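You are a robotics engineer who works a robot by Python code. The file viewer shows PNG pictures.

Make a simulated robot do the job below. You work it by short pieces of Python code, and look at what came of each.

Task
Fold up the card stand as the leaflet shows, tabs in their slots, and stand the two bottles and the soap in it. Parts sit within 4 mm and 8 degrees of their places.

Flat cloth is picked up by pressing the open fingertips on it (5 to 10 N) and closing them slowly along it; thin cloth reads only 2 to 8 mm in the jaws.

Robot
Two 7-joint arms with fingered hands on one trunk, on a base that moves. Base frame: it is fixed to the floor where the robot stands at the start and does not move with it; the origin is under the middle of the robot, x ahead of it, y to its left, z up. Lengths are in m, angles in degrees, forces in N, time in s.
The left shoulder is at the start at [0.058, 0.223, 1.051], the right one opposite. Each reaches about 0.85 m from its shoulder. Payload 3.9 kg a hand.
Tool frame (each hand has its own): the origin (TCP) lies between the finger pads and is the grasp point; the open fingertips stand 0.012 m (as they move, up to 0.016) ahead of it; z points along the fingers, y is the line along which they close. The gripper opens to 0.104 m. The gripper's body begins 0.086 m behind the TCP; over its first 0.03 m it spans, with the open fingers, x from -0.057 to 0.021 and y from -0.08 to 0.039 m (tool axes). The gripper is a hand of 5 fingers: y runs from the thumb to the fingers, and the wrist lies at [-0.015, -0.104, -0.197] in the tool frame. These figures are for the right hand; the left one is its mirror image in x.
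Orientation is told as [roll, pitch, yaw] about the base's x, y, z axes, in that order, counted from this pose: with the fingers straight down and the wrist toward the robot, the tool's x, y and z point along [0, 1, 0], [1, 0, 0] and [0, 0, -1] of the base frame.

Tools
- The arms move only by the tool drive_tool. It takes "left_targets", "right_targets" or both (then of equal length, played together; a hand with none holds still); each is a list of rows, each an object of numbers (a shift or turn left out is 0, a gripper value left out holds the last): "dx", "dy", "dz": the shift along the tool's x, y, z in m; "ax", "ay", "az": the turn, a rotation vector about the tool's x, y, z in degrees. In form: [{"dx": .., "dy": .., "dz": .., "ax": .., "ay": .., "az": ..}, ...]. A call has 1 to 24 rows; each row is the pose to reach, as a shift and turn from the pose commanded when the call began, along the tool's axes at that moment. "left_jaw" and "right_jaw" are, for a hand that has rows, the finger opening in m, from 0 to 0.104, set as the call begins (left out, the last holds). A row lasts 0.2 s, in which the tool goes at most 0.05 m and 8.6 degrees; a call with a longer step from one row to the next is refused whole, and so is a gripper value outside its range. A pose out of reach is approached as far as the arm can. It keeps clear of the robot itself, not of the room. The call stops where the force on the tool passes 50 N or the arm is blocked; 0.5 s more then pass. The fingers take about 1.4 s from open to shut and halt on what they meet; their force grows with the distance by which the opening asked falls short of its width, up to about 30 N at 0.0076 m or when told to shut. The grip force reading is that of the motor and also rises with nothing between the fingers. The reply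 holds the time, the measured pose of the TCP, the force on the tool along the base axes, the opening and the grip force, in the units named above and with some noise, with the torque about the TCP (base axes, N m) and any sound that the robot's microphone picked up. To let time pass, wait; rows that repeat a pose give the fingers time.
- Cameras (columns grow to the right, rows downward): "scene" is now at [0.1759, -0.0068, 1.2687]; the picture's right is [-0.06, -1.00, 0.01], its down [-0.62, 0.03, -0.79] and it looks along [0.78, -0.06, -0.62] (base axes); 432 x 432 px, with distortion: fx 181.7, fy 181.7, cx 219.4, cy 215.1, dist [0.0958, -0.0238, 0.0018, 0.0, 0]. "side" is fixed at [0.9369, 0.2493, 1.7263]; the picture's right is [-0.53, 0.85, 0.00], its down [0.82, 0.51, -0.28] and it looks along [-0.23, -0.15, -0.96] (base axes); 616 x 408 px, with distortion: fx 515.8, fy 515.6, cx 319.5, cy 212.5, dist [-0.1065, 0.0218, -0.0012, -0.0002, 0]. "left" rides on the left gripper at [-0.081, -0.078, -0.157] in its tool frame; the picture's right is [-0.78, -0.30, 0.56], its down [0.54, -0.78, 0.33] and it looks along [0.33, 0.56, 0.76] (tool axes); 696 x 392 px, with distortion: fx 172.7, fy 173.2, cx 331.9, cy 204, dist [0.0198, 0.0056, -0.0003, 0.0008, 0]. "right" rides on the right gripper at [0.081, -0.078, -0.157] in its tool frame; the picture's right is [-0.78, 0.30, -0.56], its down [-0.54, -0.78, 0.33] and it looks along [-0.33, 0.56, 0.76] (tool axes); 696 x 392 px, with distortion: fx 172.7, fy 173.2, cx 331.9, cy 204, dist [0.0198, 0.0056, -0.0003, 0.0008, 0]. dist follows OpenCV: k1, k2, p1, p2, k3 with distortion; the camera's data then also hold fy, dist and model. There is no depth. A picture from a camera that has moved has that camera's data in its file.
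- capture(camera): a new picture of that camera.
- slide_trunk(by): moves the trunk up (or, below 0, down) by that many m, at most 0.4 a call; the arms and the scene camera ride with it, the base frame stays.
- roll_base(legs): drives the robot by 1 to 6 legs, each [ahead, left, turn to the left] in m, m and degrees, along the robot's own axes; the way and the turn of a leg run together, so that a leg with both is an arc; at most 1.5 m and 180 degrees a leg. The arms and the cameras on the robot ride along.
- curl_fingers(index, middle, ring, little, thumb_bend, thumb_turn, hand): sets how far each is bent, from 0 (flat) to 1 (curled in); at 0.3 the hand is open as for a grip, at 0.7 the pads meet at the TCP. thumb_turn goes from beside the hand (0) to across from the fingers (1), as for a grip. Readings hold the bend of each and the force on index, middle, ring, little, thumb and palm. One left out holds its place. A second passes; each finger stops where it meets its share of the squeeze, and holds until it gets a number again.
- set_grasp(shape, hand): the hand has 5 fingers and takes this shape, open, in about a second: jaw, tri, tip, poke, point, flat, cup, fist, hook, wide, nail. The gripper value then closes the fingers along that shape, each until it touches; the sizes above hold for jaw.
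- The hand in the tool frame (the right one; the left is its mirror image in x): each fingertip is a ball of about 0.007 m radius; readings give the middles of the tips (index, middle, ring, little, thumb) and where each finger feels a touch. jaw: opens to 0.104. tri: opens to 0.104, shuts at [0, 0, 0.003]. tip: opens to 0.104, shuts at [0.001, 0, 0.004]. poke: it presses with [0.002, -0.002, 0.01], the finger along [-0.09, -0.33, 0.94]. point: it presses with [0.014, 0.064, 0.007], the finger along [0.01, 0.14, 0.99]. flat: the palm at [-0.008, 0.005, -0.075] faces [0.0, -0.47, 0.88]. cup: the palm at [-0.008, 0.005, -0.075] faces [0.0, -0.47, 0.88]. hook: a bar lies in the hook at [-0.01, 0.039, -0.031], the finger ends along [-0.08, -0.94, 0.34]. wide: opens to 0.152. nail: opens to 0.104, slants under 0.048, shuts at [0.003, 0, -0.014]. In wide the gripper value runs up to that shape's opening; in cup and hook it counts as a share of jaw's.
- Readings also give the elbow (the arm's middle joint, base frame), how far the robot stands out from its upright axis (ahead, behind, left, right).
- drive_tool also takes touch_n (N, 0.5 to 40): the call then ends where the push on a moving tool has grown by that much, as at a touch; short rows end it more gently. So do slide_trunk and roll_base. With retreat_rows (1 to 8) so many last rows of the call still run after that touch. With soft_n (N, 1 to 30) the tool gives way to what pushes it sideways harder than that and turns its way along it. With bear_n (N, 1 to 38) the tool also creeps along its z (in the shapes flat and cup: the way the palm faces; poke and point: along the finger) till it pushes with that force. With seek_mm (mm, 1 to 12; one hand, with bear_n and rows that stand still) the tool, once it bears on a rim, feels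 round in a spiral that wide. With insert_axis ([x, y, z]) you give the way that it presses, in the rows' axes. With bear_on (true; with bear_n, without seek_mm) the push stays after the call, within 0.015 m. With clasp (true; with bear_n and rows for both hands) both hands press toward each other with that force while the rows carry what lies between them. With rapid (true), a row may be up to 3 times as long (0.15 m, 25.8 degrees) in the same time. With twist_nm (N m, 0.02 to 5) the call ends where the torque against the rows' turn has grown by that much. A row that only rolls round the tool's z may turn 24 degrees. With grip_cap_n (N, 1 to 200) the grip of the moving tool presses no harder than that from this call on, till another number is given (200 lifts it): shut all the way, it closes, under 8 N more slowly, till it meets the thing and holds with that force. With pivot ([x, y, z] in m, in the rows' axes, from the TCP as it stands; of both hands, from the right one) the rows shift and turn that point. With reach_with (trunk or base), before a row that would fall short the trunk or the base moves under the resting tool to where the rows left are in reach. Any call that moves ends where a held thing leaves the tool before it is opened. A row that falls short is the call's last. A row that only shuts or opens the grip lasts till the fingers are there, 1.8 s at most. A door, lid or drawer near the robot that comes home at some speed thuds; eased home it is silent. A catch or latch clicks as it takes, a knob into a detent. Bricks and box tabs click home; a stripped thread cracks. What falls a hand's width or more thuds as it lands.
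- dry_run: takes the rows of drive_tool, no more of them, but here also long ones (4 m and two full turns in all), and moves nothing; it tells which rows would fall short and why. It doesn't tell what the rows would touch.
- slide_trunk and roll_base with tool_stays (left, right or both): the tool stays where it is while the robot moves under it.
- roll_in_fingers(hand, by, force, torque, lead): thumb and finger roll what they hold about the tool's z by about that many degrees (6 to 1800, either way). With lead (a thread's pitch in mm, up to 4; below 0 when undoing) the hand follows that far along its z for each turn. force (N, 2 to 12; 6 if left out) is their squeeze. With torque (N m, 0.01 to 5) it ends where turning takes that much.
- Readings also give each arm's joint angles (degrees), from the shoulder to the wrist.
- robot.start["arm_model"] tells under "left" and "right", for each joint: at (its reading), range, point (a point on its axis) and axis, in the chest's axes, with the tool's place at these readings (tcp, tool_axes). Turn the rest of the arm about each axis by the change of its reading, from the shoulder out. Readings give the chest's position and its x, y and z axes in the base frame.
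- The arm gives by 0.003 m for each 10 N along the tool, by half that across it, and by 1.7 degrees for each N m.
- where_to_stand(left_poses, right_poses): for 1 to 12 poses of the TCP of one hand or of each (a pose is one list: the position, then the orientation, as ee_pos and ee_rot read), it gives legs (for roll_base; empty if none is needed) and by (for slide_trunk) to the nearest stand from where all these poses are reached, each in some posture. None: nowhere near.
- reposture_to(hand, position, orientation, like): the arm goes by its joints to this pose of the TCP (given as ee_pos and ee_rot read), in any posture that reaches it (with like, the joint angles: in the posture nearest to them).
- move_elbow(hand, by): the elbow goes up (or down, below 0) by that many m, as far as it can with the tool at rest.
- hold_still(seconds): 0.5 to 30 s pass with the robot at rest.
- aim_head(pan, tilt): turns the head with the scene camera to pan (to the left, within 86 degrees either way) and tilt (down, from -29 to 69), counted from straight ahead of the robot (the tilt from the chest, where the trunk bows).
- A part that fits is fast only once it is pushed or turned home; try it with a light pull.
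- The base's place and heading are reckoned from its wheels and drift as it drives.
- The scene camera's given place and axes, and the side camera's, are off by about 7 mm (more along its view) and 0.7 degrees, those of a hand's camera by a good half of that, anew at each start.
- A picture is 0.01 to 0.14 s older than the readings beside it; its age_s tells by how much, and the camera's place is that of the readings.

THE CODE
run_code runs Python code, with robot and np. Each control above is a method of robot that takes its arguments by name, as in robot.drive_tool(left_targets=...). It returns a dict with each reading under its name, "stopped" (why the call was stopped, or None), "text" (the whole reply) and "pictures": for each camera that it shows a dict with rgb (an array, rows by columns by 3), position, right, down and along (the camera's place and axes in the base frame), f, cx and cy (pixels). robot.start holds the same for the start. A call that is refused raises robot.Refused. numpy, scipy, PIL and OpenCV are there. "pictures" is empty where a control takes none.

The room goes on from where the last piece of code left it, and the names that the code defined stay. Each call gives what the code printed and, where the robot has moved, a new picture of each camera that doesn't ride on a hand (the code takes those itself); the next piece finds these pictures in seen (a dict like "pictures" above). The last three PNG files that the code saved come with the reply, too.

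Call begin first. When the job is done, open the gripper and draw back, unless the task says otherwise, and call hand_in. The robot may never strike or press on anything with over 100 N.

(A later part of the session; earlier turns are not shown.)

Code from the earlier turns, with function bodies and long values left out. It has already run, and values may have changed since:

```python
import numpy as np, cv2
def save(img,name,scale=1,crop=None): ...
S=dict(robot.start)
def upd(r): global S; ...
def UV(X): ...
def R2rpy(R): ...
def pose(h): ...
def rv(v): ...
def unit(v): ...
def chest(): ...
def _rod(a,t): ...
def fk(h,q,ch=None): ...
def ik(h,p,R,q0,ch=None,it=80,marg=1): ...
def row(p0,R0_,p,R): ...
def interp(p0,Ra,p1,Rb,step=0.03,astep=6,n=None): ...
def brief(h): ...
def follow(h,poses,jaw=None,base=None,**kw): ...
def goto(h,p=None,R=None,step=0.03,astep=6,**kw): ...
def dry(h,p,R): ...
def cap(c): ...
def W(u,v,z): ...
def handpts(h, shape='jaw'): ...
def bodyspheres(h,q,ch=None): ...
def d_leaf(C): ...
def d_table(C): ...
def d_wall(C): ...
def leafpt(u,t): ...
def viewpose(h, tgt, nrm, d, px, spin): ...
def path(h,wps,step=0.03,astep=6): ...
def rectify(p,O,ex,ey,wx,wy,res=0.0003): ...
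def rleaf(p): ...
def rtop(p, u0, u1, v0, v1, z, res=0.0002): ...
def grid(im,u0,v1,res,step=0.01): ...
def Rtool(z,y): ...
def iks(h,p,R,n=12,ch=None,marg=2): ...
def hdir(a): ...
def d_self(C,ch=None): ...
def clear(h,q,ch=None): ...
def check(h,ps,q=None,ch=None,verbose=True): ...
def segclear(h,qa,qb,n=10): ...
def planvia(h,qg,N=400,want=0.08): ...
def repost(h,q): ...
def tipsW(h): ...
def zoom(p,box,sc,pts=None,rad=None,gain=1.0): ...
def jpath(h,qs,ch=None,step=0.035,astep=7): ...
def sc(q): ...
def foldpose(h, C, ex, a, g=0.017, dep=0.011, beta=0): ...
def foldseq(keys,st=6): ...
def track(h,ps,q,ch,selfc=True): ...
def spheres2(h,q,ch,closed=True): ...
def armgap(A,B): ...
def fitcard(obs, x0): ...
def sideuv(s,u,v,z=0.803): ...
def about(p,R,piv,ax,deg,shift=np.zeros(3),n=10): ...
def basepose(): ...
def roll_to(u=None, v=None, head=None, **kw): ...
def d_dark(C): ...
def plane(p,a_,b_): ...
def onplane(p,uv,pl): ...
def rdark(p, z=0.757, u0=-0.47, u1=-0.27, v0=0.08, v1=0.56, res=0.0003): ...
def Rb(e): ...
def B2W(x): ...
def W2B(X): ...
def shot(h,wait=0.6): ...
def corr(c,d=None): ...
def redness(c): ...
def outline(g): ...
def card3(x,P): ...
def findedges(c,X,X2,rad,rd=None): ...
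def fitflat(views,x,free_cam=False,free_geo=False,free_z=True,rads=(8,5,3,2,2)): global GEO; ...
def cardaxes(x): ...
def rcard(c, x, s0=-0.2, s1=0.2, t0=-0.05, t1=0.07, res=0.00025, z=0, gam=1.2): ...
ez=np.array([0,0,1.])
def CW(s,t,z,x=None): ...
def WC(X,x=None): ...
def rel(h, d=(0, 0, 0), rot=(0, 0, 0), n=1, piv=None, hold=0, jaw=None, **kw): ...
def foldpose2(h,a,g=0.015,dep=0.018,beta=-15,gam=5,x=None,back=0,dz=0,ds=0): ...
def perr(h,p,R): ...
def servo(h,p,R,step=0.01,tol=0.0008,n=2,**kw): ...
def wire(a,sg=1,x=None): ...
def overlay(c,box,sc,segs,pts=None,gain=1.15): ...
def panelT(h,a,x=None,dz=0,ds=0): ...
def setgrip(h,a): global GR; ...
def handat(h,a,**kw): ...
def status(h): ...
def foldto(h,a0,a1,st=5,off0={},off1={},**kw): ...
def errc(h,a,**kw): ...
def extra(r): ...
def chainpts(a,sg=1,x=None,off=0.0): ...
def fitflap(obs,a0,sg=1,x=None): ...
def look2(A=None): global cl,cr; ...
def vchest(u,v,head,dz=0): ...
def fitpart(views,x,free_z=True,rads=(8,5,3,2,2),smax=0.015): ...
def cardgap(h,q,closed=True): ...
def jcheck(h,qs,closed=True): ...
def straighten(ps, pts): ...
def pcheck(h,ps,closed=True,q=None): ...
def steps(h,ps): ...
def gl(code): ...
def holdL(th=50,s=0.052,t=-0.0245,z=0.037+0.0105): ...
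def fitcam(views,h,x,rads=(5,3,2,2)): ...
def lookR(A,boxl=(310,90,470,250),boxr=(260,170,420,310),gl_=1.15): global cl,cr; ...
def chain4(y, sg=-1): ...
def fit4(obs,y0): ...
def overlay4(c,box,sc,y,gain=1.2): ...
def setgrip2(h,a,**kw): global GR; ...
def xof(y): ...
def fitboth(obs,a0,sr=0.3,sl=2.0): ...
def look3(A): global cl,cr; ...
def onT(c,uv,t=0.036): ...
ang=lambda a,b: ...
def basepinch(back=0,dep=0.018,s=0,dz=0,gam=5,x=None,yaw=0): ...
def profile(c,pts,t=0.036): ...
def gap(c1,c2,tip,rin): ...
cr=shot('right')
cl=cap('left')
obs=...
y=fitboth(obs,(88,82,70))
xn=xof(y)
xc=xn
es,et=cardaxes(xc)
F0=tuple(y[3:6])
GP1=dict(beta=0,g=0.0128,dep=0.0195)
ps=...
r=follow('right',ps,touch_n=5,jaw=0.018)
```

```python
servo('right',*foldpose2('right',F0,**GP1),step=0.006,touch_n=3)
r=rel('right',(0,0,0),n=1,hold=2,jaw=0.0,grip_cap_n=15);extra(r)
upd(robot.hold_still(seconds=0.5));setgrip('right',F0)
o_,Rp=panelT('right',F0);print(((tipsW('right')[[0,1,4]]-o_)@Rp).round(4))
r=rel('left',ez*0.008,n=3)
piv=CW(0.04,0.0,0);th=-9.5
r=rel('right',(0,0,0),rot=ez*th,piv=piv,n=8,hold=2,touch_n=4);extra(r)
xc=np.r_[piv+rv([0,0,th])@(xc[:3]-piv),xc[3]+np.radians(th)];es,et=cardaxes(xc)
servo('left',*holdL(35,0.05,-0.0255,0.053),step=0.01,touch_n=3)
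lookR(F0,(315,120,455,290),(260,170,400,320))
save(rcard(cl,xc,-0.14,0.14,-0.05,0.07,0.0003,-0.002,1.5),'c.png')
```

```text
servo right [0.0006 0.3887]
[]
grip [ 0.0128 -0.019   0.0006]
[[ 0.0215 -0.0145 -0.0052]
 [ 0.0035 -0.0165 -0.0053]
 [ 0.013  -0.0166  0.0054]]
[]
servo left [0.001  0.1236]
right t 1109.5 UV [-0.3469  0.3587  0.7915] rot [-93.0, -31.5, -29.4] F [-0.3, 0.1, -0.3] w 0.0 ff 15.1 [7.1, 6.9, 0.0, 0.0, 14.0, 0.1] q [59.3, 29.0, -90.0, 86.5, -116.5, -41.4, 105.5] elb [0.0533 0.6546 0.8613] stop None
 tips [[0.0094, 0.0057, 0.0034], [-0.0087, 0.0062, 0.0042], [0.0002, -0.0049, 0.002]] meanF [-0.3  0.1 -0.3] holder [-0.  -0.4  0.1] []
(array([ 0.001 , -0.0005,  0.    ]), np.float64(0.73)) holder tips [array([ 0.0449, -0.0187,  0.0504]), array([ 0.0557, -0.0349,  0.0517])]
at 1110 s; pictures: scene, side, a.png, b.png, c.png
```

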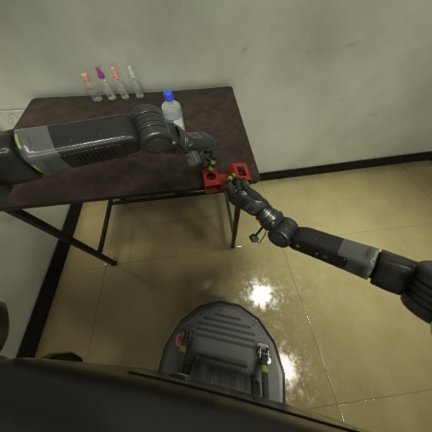

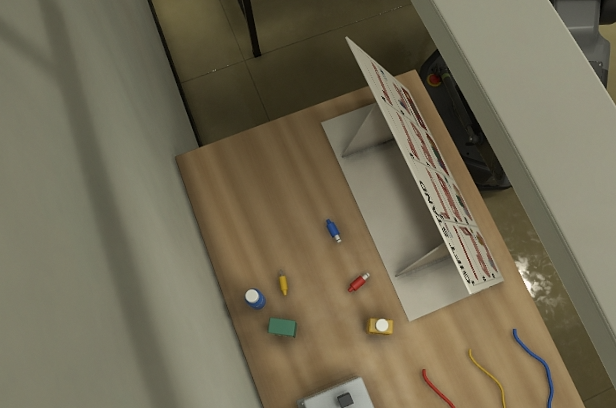

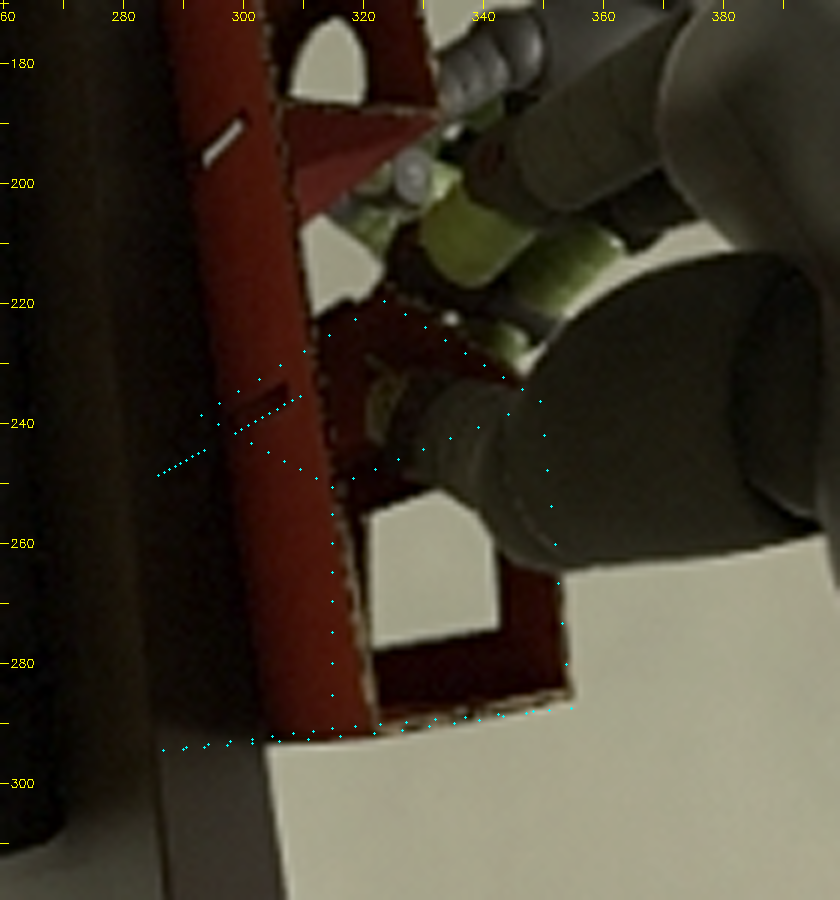

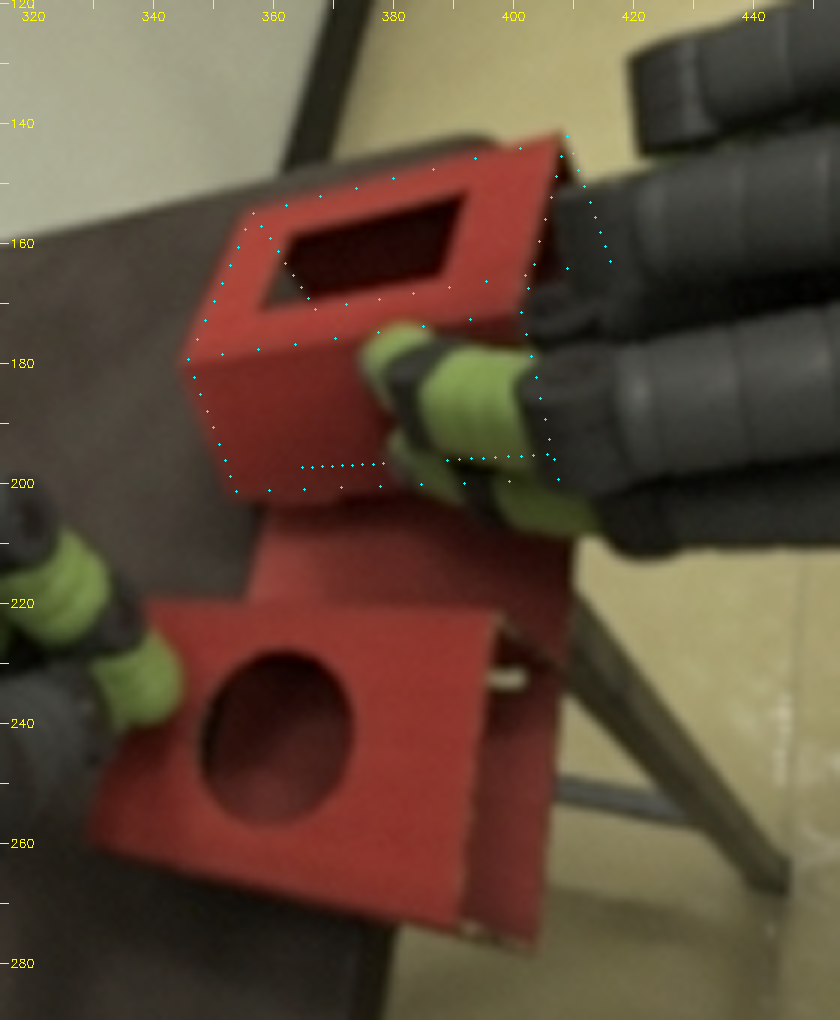

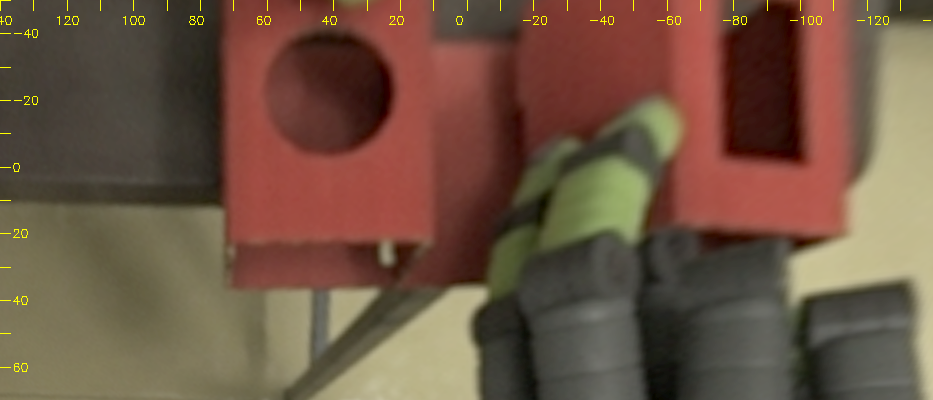

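```python
r=rel('left',-ez*0.0085+et*0.0005,n=8,hold=2);status('left')
r=rel('left',-ez*0.003,n=4,hold=3);status('left');print([WC(p_).round(4) for p_ in tipsW('left')[[0,1]]])
```

```text
left t 1113.9 UV [-0.3894  0.2887  0.8044] rot [0.0, -8.0, 179.4] F [-0.2, 0.9, 3.2] w 0.0001 ff 15.5 [0.0, 0.0, 0.1, 0.0, 0.1, 0.1] q [90.1, 48.4, -88.7, 103.3, 62.3, -44.3, 29.0] elb [-0.2283 -0.1159  1.0123] stop None
 tips [[-0.0091, -0.0005, 0.003], [0.0103, 0.0001, 0.0018], [0.0003, 0.0031, 0.0005]] meanF [-0.2  0.5  1.9] holder [0.1 0.4 0.4] []
left t 1115.6 UV [-0.3896  0.2887  0.8041] rot [-0.1, -8.3, 179.2] F [0.0, 1.1, 6.6] w 0.0001 ff 15.3 [0.1, 0.0, 0.1, 0.0, 0.0, 0.1] q [89.8, 48.6, -88.6, 103.3, 62.2, -43.8, 28.9] elb [-0.2277 -0.1163  1.0112] stop None
 tips [[-0.0091, -0.0005, 0.003], [0.0103, 0.0001, 0.0018], [0.0003, 0.0031, 0.0005]] meanF [-0.8  0.5  7.2] holder [ 0.9 -0.4  0.3] []
[array([ 0.0431, -0.0167,  0.0416]), array([ 0.0538, -0.0329,  0.0428])]
at 1116 s; pictures: scene, side
```

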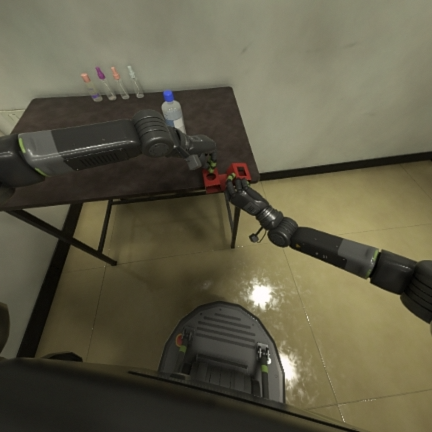

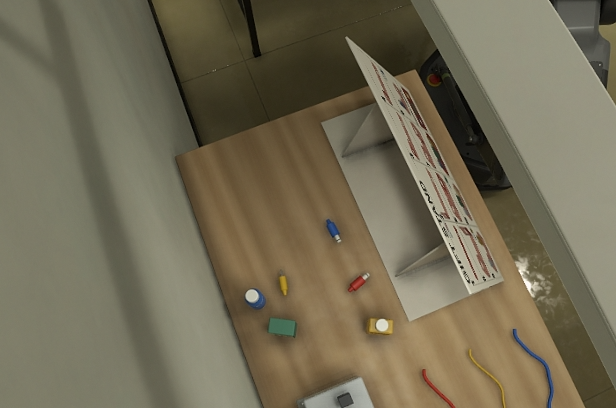

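```python
r=rel('left',-ez*0.002-et*0.0005,n=3,hold=2);status('left')
F1=(74,98,52);F2=(60,121,40)
r=foldto('right',F0,F1,3,touch_n=8);status('right')
if not r['stopped']:r=foldto('right',F1,F2,3,touch_n=8)
lookR(F2,(315,120,455,290),(260,170,400,320));print(S['right_wrist_torque'])
```

```text
left t 1116.7 UV [-0.3908  0.2878  0.8045] rot [-0.2, -8.3, 179.2] F [1.1, 2.7, 9.7] w 0.0001 ff 15.4 [0.0, 0.0, 0.0, 0.0, 0.0, 0.1] q [89.8, 48.5, -88.6, 103.0, 62.5, -43.7, 28.6] elb [-0.2275 -0.1151  1.0095] stop None
 tips [[-0.0091, -0.0005, 0.003], [0.0103, 0.0001, 0.0018], [0.0003, 0.0031, 0.0005]] meanF [-0.6  2.5  9. ] holder [ 1.  -0.8  0. ] []
[]
right t 1118.4 UV [-0.3453  0.3649  0.7902] rot [-95.7, -46.2, -28.7] F [0.1, -2.8, 0.5] w 0.0004 ff 15.1 [6.9, 6.8, 0.0, 0.1, 12.8, 0.0] q [55.2, 25.3, -88.6, 81.1, -115.6, -52.7, 113.7] elb [0.0553 0.6319 0.8372] stop None
 tips [[0.0092, 0.0059, 0.0028], [-0.009, 0.0069, 0.0036], [0.0014, -0.0062, 0.0016]] meanF [ 1.  -0.8  0. ] holder [-0.6  2.5  9. ] []
[]
right t 1121.0 UV [-0.3457  0.3669  0.7815] rot [-95.8, -48.5, -28.0] F [2.2, -1.6, 3.8] w 0.0 ff 14.9 [6.6, 8.8, 0.1, 0.0, 16.0, 0.1] q [54.9, 24.3, -89.3, 78.0, -116.6, -55.5, 117.6] elb [0.0519 0.6312 0.8344] stop None
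 tips [[0.0083, 0.0067, 0.0026], [-0.0084, 0.0073, 0.0039], [0.0002, -0.0048, 0.0014]] meanF [2.5 0.1 3.4] holder [-1.   1.4  9.2] []
(array([0.0027, 0.0007, 0.0018]), np.float64(0.53)) holder tips [array([ 0.044 , -0.0183,  0.0422]), array([ 0.0547, -0.0344,  0.0434])]
[0.05, 0.04, 0.02]
at 1121 s; pictures: scene, side, a.png, b.png
```

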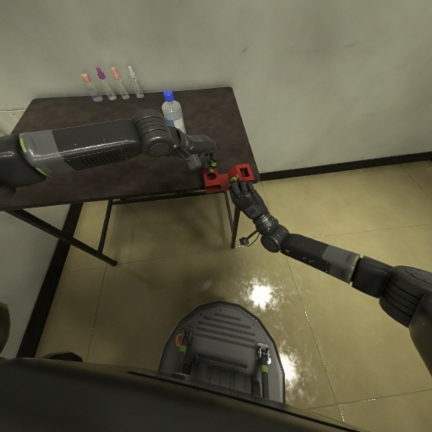

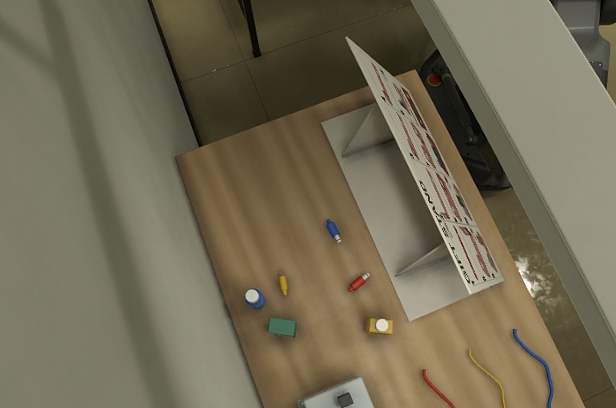

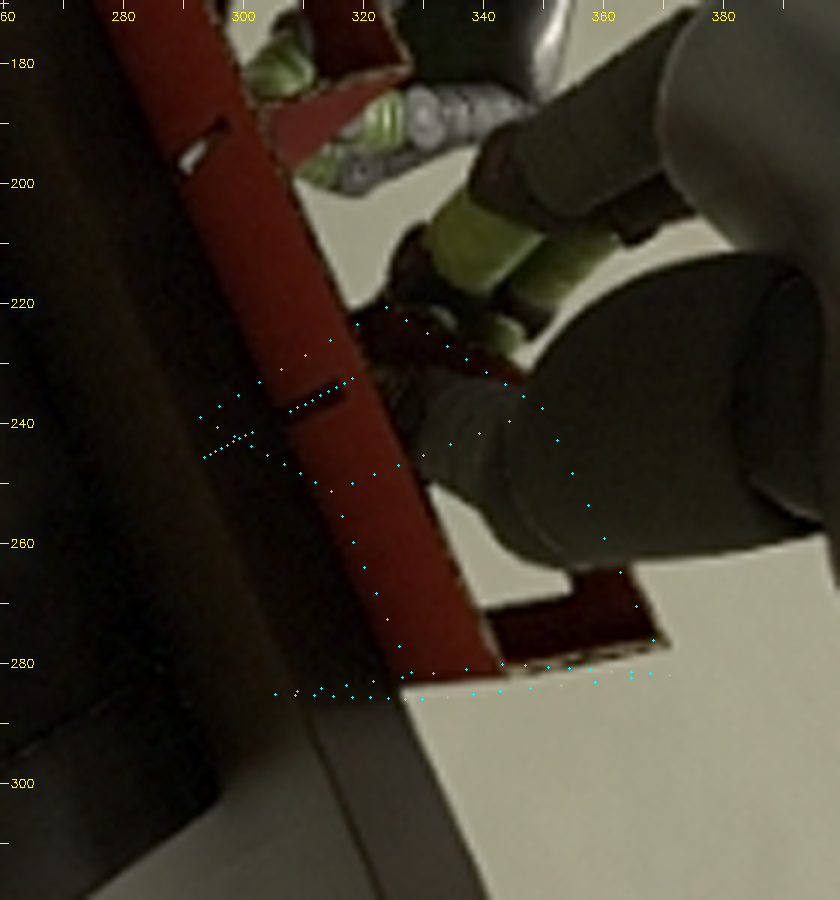

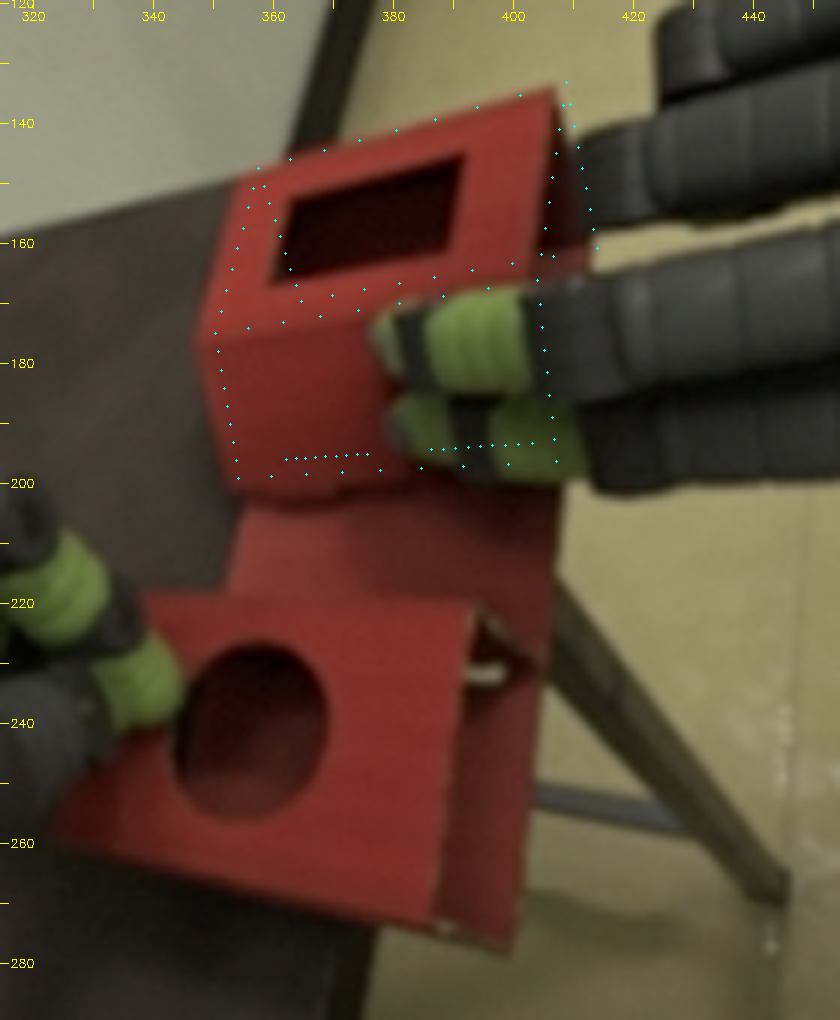

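```python
def ang2(c1,c2,top,b2):
    P=[onT(cr,uv) for uv in(c1,c2,top,b2)];a=lambda p,q:np.degrees(np.arctan2(q[2]-p[2],q[0]-p[0]))
    b=a(P[0],P[3]);f1=180-a(P[0],P[1])+b;f2=180-a(P[1],P[2])+b;print('c1',f1.round(1),'c2',(f2-f1).round(1),'LW',np.linalg.norm(P[1]-P[0]).round(4),'base',b.round(1))
ang2((344,282),(371,277.3),(364.5,263.5),(302.5,186))
F3=(52,126,43)
r=foldto('right',F2,F3,2,touch_n=8)
lookR(F3,(315,120,455,290),(260,170,400,320));print(S['right_wrist_torque'])
```

```text
c1 69.6 c2 111.0 LW 0.036 base 0.4
[]
right t 1122.7 UV [-0.3469  0.3722  0.7806] rot [-96.0, -49.0, -28.2] F [3.5, -3.8, 5.7] w 0.0 ff 15.0 [6.9, 9.9, 0.0, 0.0, 20.5, 0.0] q [54.7, 24.5, -89.1, 77.6, -116.5, -56.2, 118.1] elb [0.053  0.6298 0.8331] stop None
 tips [[0.0082, 0.0057, 0.0036], [-0.0067, 0.0074, 0.0037], [0.0002, -0.0048, 0.0014]] meanF [ 5.1 -0.1  6.1] holder [-1.8  1.5  8.6] []
(array([ 0.0015, -0.0006,  0.0012]), np.float64(0.18)) holder tips [array([ 0.0441, -0.0181,  0.0422]), array([ 0.0548, -0.0342,  0.0434])]
[0.13, -0.04, -0.03]
at 1123 s; pictures: scene, side, a.png, b.png
```

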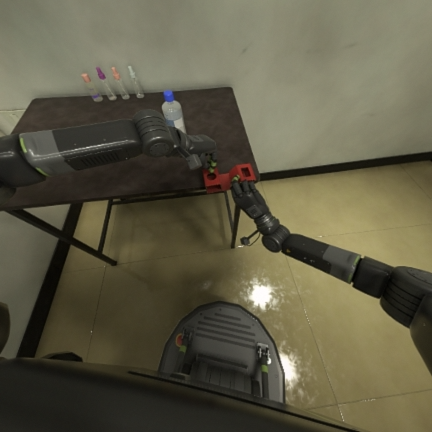

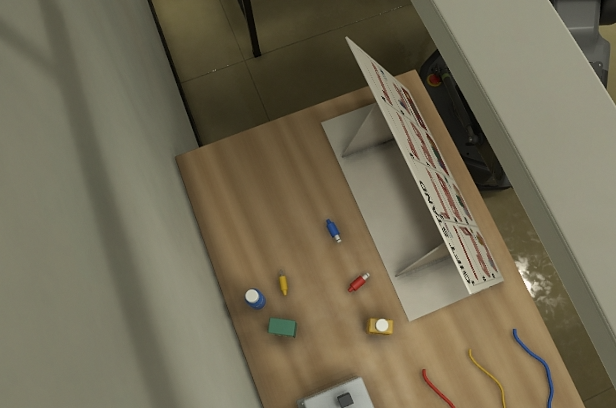

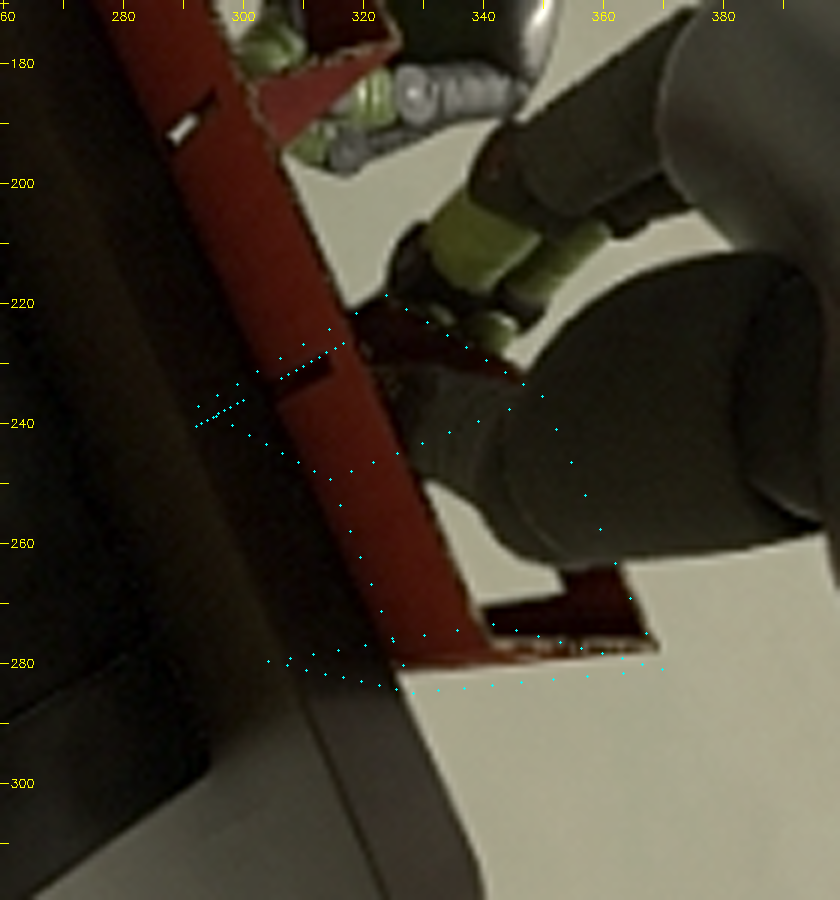

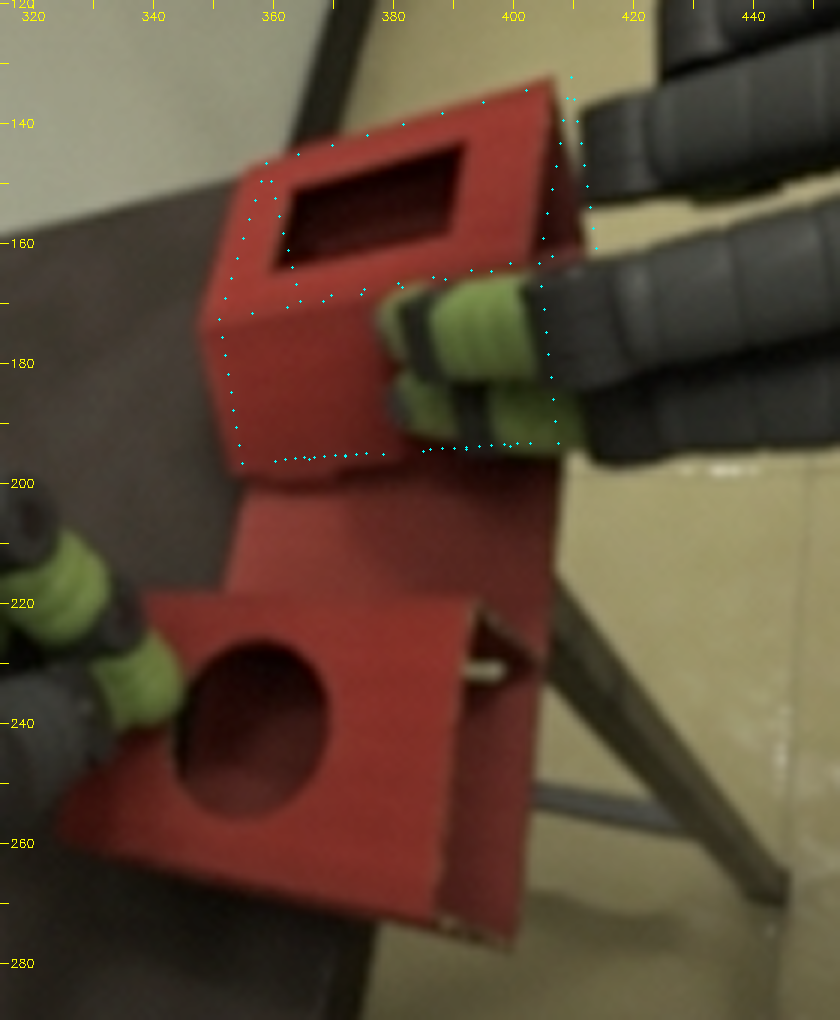

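```python
ang2((342.3,278.5),(369.3,277),(363.3,263.5),(300.5,182))
F4=(74,98,52);F5=(90,78,62);F6=(104,68,66)
r=foldto('right',F3,F4,3);extra(r);status('right')
r=foldto('right',F4,F5,3,touch_n=9);status('right')
r=foldto('right',F5,F6,3,touch_n=8)
lookR(F6,(315,120,455,290),(260,170,400,320));print(S['right_wrist_torque'])
```

```text
c1 65.1 c2 113.7 LW 0.0349 base 0.6
[]
[]
right t 1125.0 UV [-0.3455  0.3682  0.7883] rot [-94.8, -46.5, -29.4] F [-1.2, 1.1, 0.6] w 0.0 ff 15.1 [7.1, 6.5, 0.1, 0.1, 14.7, 0.0] q [55.3, 25.5, -88.6, 80.9, -115.4, -52.6, 114.3] elb [0.0535 0.6329 0.8379] stop None
 tips [[0.0103, 0.0062, 0.0031], [-0.0083, 0.0051, 0.0022], [0.0008, -0.0063, 0.0034]] meanF [ 5.1 -0.1  6.1] holder [-1.8  1.5  8.6] []
[]
right t 1126.9 UV [-0.347   0.3524  0.7922] rot [-94.2, -39.8, -29.4] F [-1.1, 3.0, -0.1] w 0.0 ff 15.0 [6.7, 5.9, 0.0, 0.1, 14.2, 0.0] q [56.7, 25.9, -88.9, 83.5, -115.5, -47.1, 108.9] elb [0.0511 0.6386 0.8425] stop None
 tips [[0.0098, 0.0062, 0.0041], [-0.0083, 0.0051, 0.0022], [0.0021, -0.0065, 0.0039]] meanF [ 5.1 -0.1  6.1] holder [-1.8  1.5  8.6] []
[]
right t 1129.0 UV [-0.3464  0.3463  0.7879] rot [-93.3, -31.7, -29.6] F [-0.9, 0.9, 0.8] w 0.0 ff 15.7 [7.0, 4.6, 0.0, 0.1, 13.0, 0.0] q [58.1, 27.1, -89.4, 85.8, -115.8, -41.4, 103.4] elb [0.0494 0.645  0.8511] stop None
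 tips [[0.0089, 0.0059, 0.0037], [-0.0101, 0.0052, 0.0026], [0.0017, -0.0057, 0.0031]] meanF [-1.7  0.3  0.5] holder [0.9 0.2 8.7] []
(array([ 0.0003, -0.0001, -0.0008]), np.float64(0.49)) holder tips [array([ 0.046 , -0.0193,  0.0426]), array([ 0.0567, -0.0355,  0.044 ])]
[0.04, 0.01, -0.03]
at 1129 s; pictures: scene, side, a.png, b.png
```

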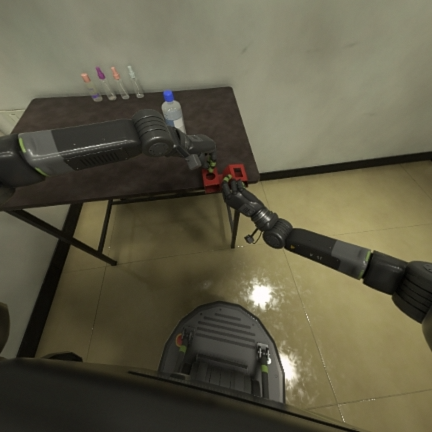

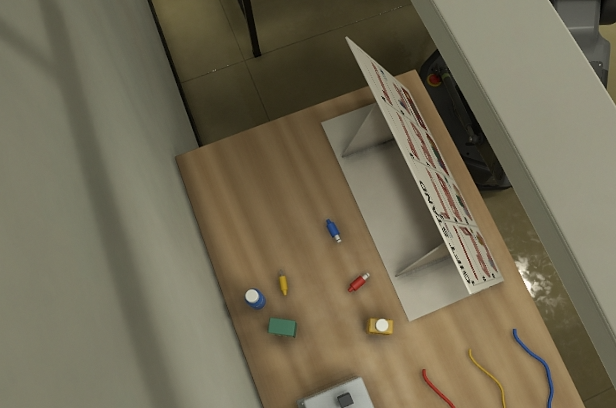

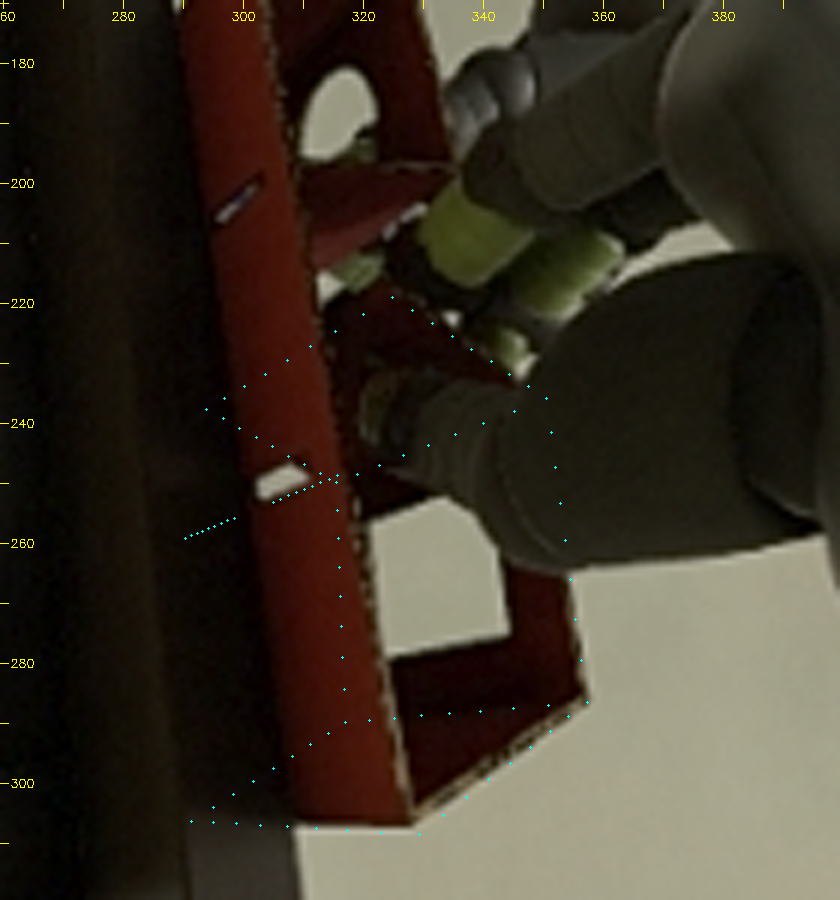

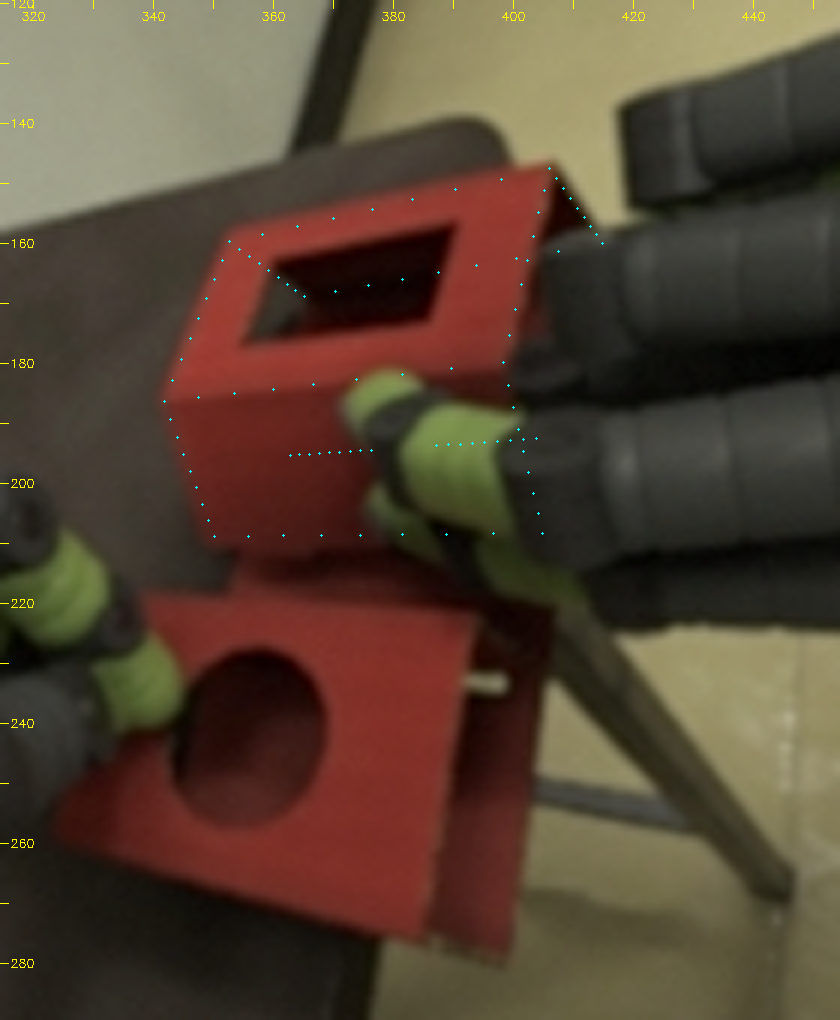

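```python
ang2((328.5,306),(357.3,286.3),(354.5,264),(307.5,196))
F7=(92,80,68)
r=foldto('right',F6,F7,3,touch_n=8);upd(robot.hold_still(seconds=0.5));status('right')
r=rel('right',(0,0,0),n=1,hold=3,jaw=0.018);extra(r)
r=rel('right',et*0.045,n=6,touch_n=3);extra(r)
r=rel('right',et*0.01-es*0.025,n=3,touch_n=3)
lookR(F7,(315,120,455,290),(250,160,370,280))
```

```text
c1 99.4 c2 70.0 LW 0.0358 base -1.9
[]
right t 1130.7 UV [-0.3469  0.3539  0.7896] rot [-93.0, -30.4, -30.3] F [0.5, -1.4, 0.5] w 0.0 ff 15.0 [6.7, 6.6, 0.0, 0.1, 12.1, 0.1] q [58.6, 28.3, -89.3, 86.6, -115.5, -40.2, 102.8] elb [0.0568 0.6524 0.856 ] stop None
 tips [[0.0106, 0.0059, 0.004], [-0.0093, 0.0069, 0.0039], [-0.0008, -0.0051, 0.0025]] meanF [ 2.  -0.8  0. ] holder [-0.1  0.3  8.8] []
[]
[]
right t 1137.1 UV [-0.2918  0.3799  0.7903] rot [-92.8, -30.5, -30.3] F [-0.2, -0.9, -0.4] w 0.0182 ff 0.1 [0.0, 0.0, 0.1, 0.0, 0.0, 0.0] q [55.1, 37.6, -89.6, 97.3, -115.9, -41.5, 99.5] elb [0.0969 0.6825 0.8624] stop None
 tips [[0.0088, 0.016, 0.0038], [-0.0092, 0.0165, 0.0045], [0.0005, -0.0158, 0.0031]] meanF [-0.1  0.  -0.2] holder [0.4 0.1 8.8] []
(array([-0.0256,  0.0545,  0.0008]), np.float64(0.49)) holder tips [array([ 0.0455, -0.019 ,  0.0427]), array([ 0.0563, -0.0352,  0.0441])]
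at 1137 s; pictures: scene, side, a.png, b.png
```

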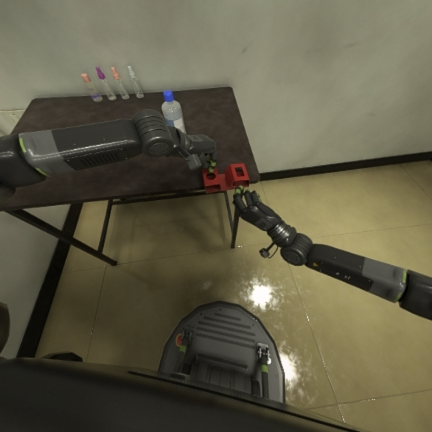

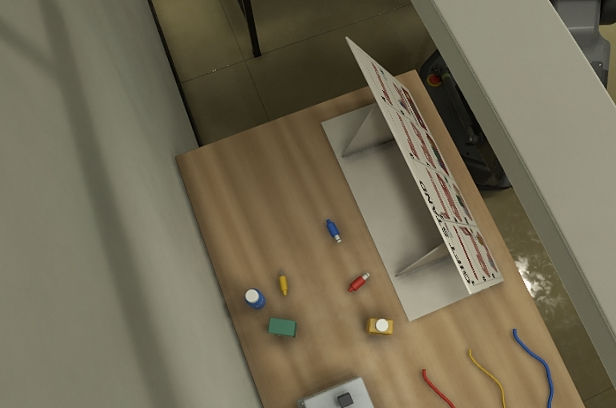

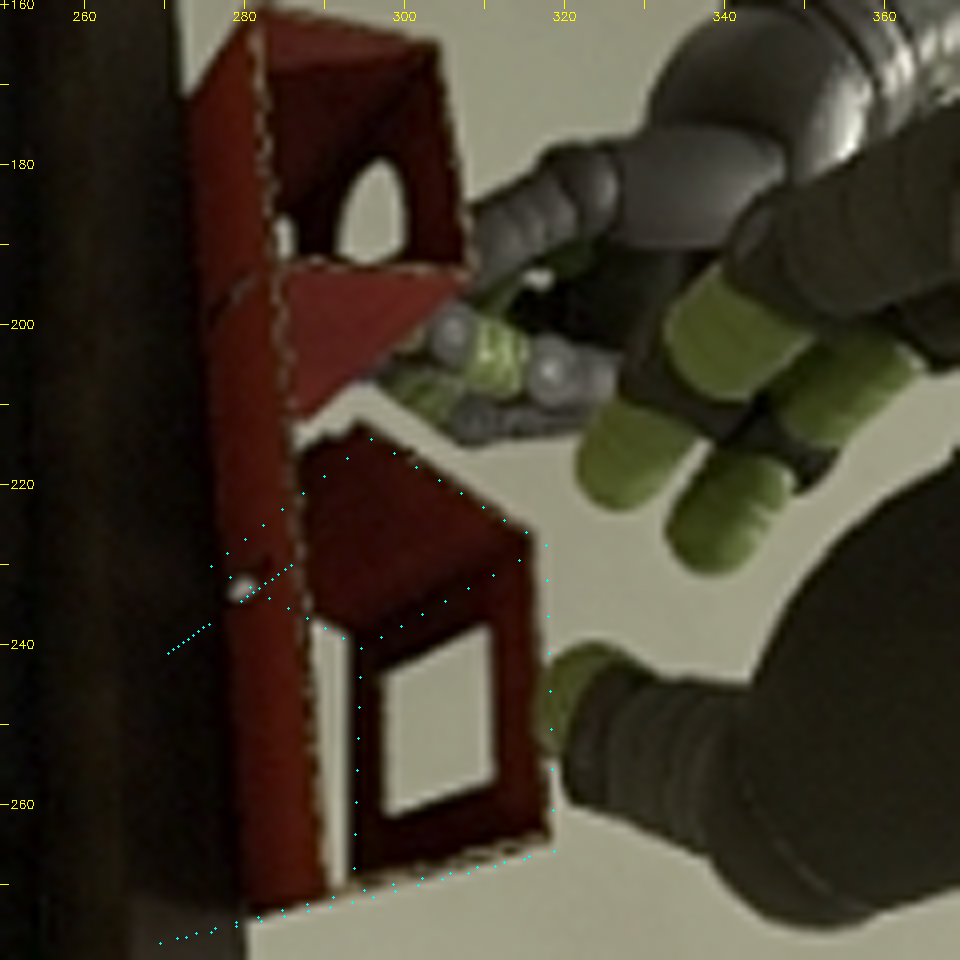

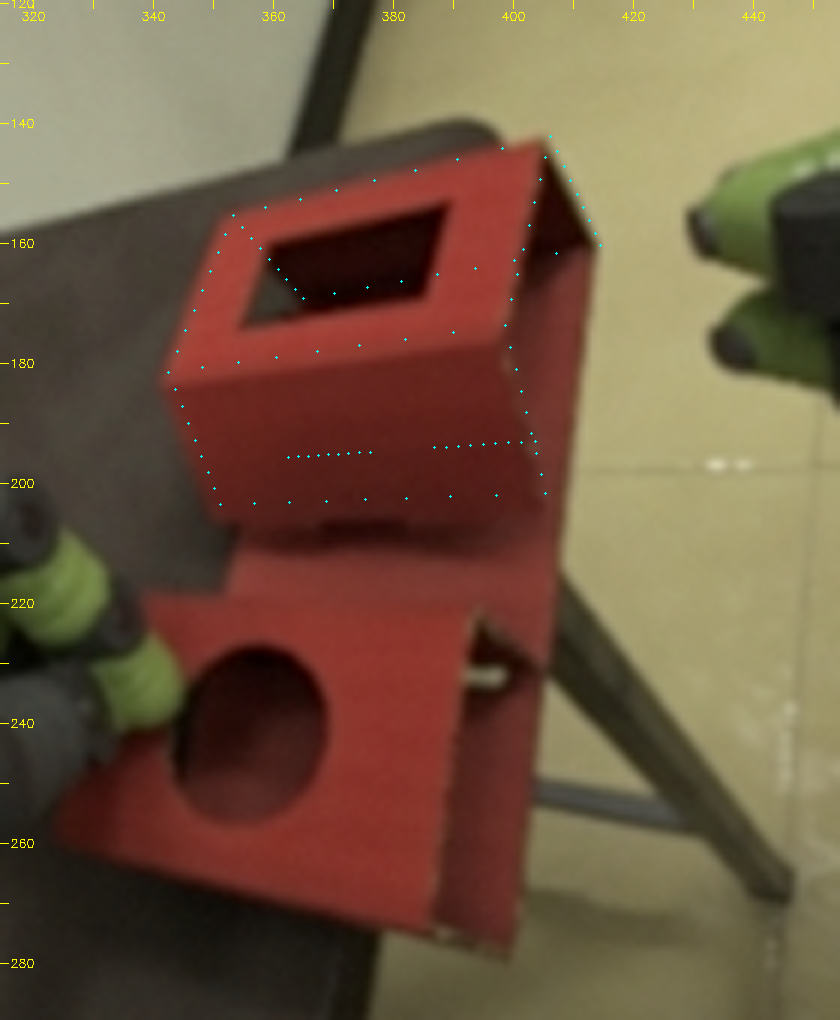

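```python
obs=[(cr,-1,(0,1),(290.3,272),0),(cr,-1,(1,1),(318,264.5),0),(cr,-1,(2,1),(316,226),0),(cr,-1,(3,1),(294.7,212.3),0),(cr,-1,(2,-1),(293.5,239.5),0),(cr,1,(3,1),(284.5,192),0),(cr,1,(2,1),(308,193.5),0),(cr,1,(1,1),(304,165.3),0),
(cl,-1,(1,-1),(351,155.5),1),(cl,-1,(1,1),(405.5,142.5),1),(cl,-1,(2,-1),(341.5,184),1),(cl,-1,(2,1),(398.5,176),1),(cl,-1,(3,-1),(350,206.5),1),(cl,-1,(3,1),(404.5,205),1),(cl,-1,(0,1),(414,161),1),(cl,1,(0,1),(399.5,279.5),1),(cl,1,(2,1),(394,221.5),1),(cl,1,(1,1),(386.5,274.5),1),(cl,1,(1,-1),(323.5,259.5),1)]
y=fitboth(obs,(93,81,66))
xn=xof(y);xn[2]=0.7595;xc=xn;es,et=cardaxes(xc);G0=tuple(y[3:6]);print(UV(xc[:3]),np.degrees(xc[3])-54.4)
def regrip(A,GP,jaw=0.018):
    goto('right',*foldpose2('right',A,back=0.04,**GP),step=0.012,touch_n=4,jaw=jaw)
    servo('right',*foldpose2('right',A,**GP),step=0.006,touch_n=3)
    r=rel('right',(0,0,0),n=1,hold=2,jaw=0.0,grip_cap_n=16);extra(r)
    upd(robot.hold_still(seconds=0.5));setgrip('right',A)
    o_,Rp=panelT('right',A);print(((tipsW('right')[[0,1,4]]-o_)@Rp).round(4).tolist())
regrip(G0,dict(beta=0,g=0.0125,dep=0.017))
lookR(G0,(315,120,455,290),(260,170,400,320))
```

```text
[ 0.0013  0.0014  0.0754 92.1946 81.175  65.0343 -0.1916  0.2164 -2.2314  0.4084 -0.0014]
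[-0.1 -1.3  0.1  0.5  0.5  0.5 -0.2  0.2 -0.1  0.1  0.1 -1.3  0.4  0.4  0.3 -0.4  1.   0.7 -0.1  0.4 -0.1 -0.2 -0.4  0.4 -0.1  0.1  0.2  0.3 -0.3  1.   0.4
  0.  -0.1 -1.9 -0.4 -0.4  0.1 -0.5 -0.4  0.5 -0.8  0.1 -0.5]
[-0.3639  0.3357  0.7595] 270.06408990277606
servo right [0.0006 0.0812]
[]
grip [ 0.013  -0.0221  0.0001]
[[0.0214, -0.0187, -0.0061], [0.0039, -0.0184, -0.0058], [0.0133, -0.0194, 0.0059]]
right t 1146.0 UV [-0.3418  0.3519  0.7886] rot [-93.1, -31.4, -29.7] F [-0.4, -0.5, 0.6] w 0.0 ff 16.4 [6.3, 7.6, 0.0, 0.1, 13.6, 0.0] q [58.2, 28.4, -89.5, 86.9, -115.9, -41.1, 103.4] elb [0.0556 0.6521 0.8556] stop None
 tips [[0.0084, 0.0059, 0.0039], [-0.0091, 0.0056, 0.0042], [0.0003, -0.006, 0.0021]] meanF [-0.2 -0.1 -0.1] holder [-0.2 -0.1  8.7] []
(array([0.0001, 0.0001, 0.    ]), np.float64(0.0)) holder tips [array([ 0.0442, -0.0205,  0.0428]), array([ 0.055 , -0.0367,  0.044 ])]
at 1146 s; pictures: scene, side, a.png, b.png
```

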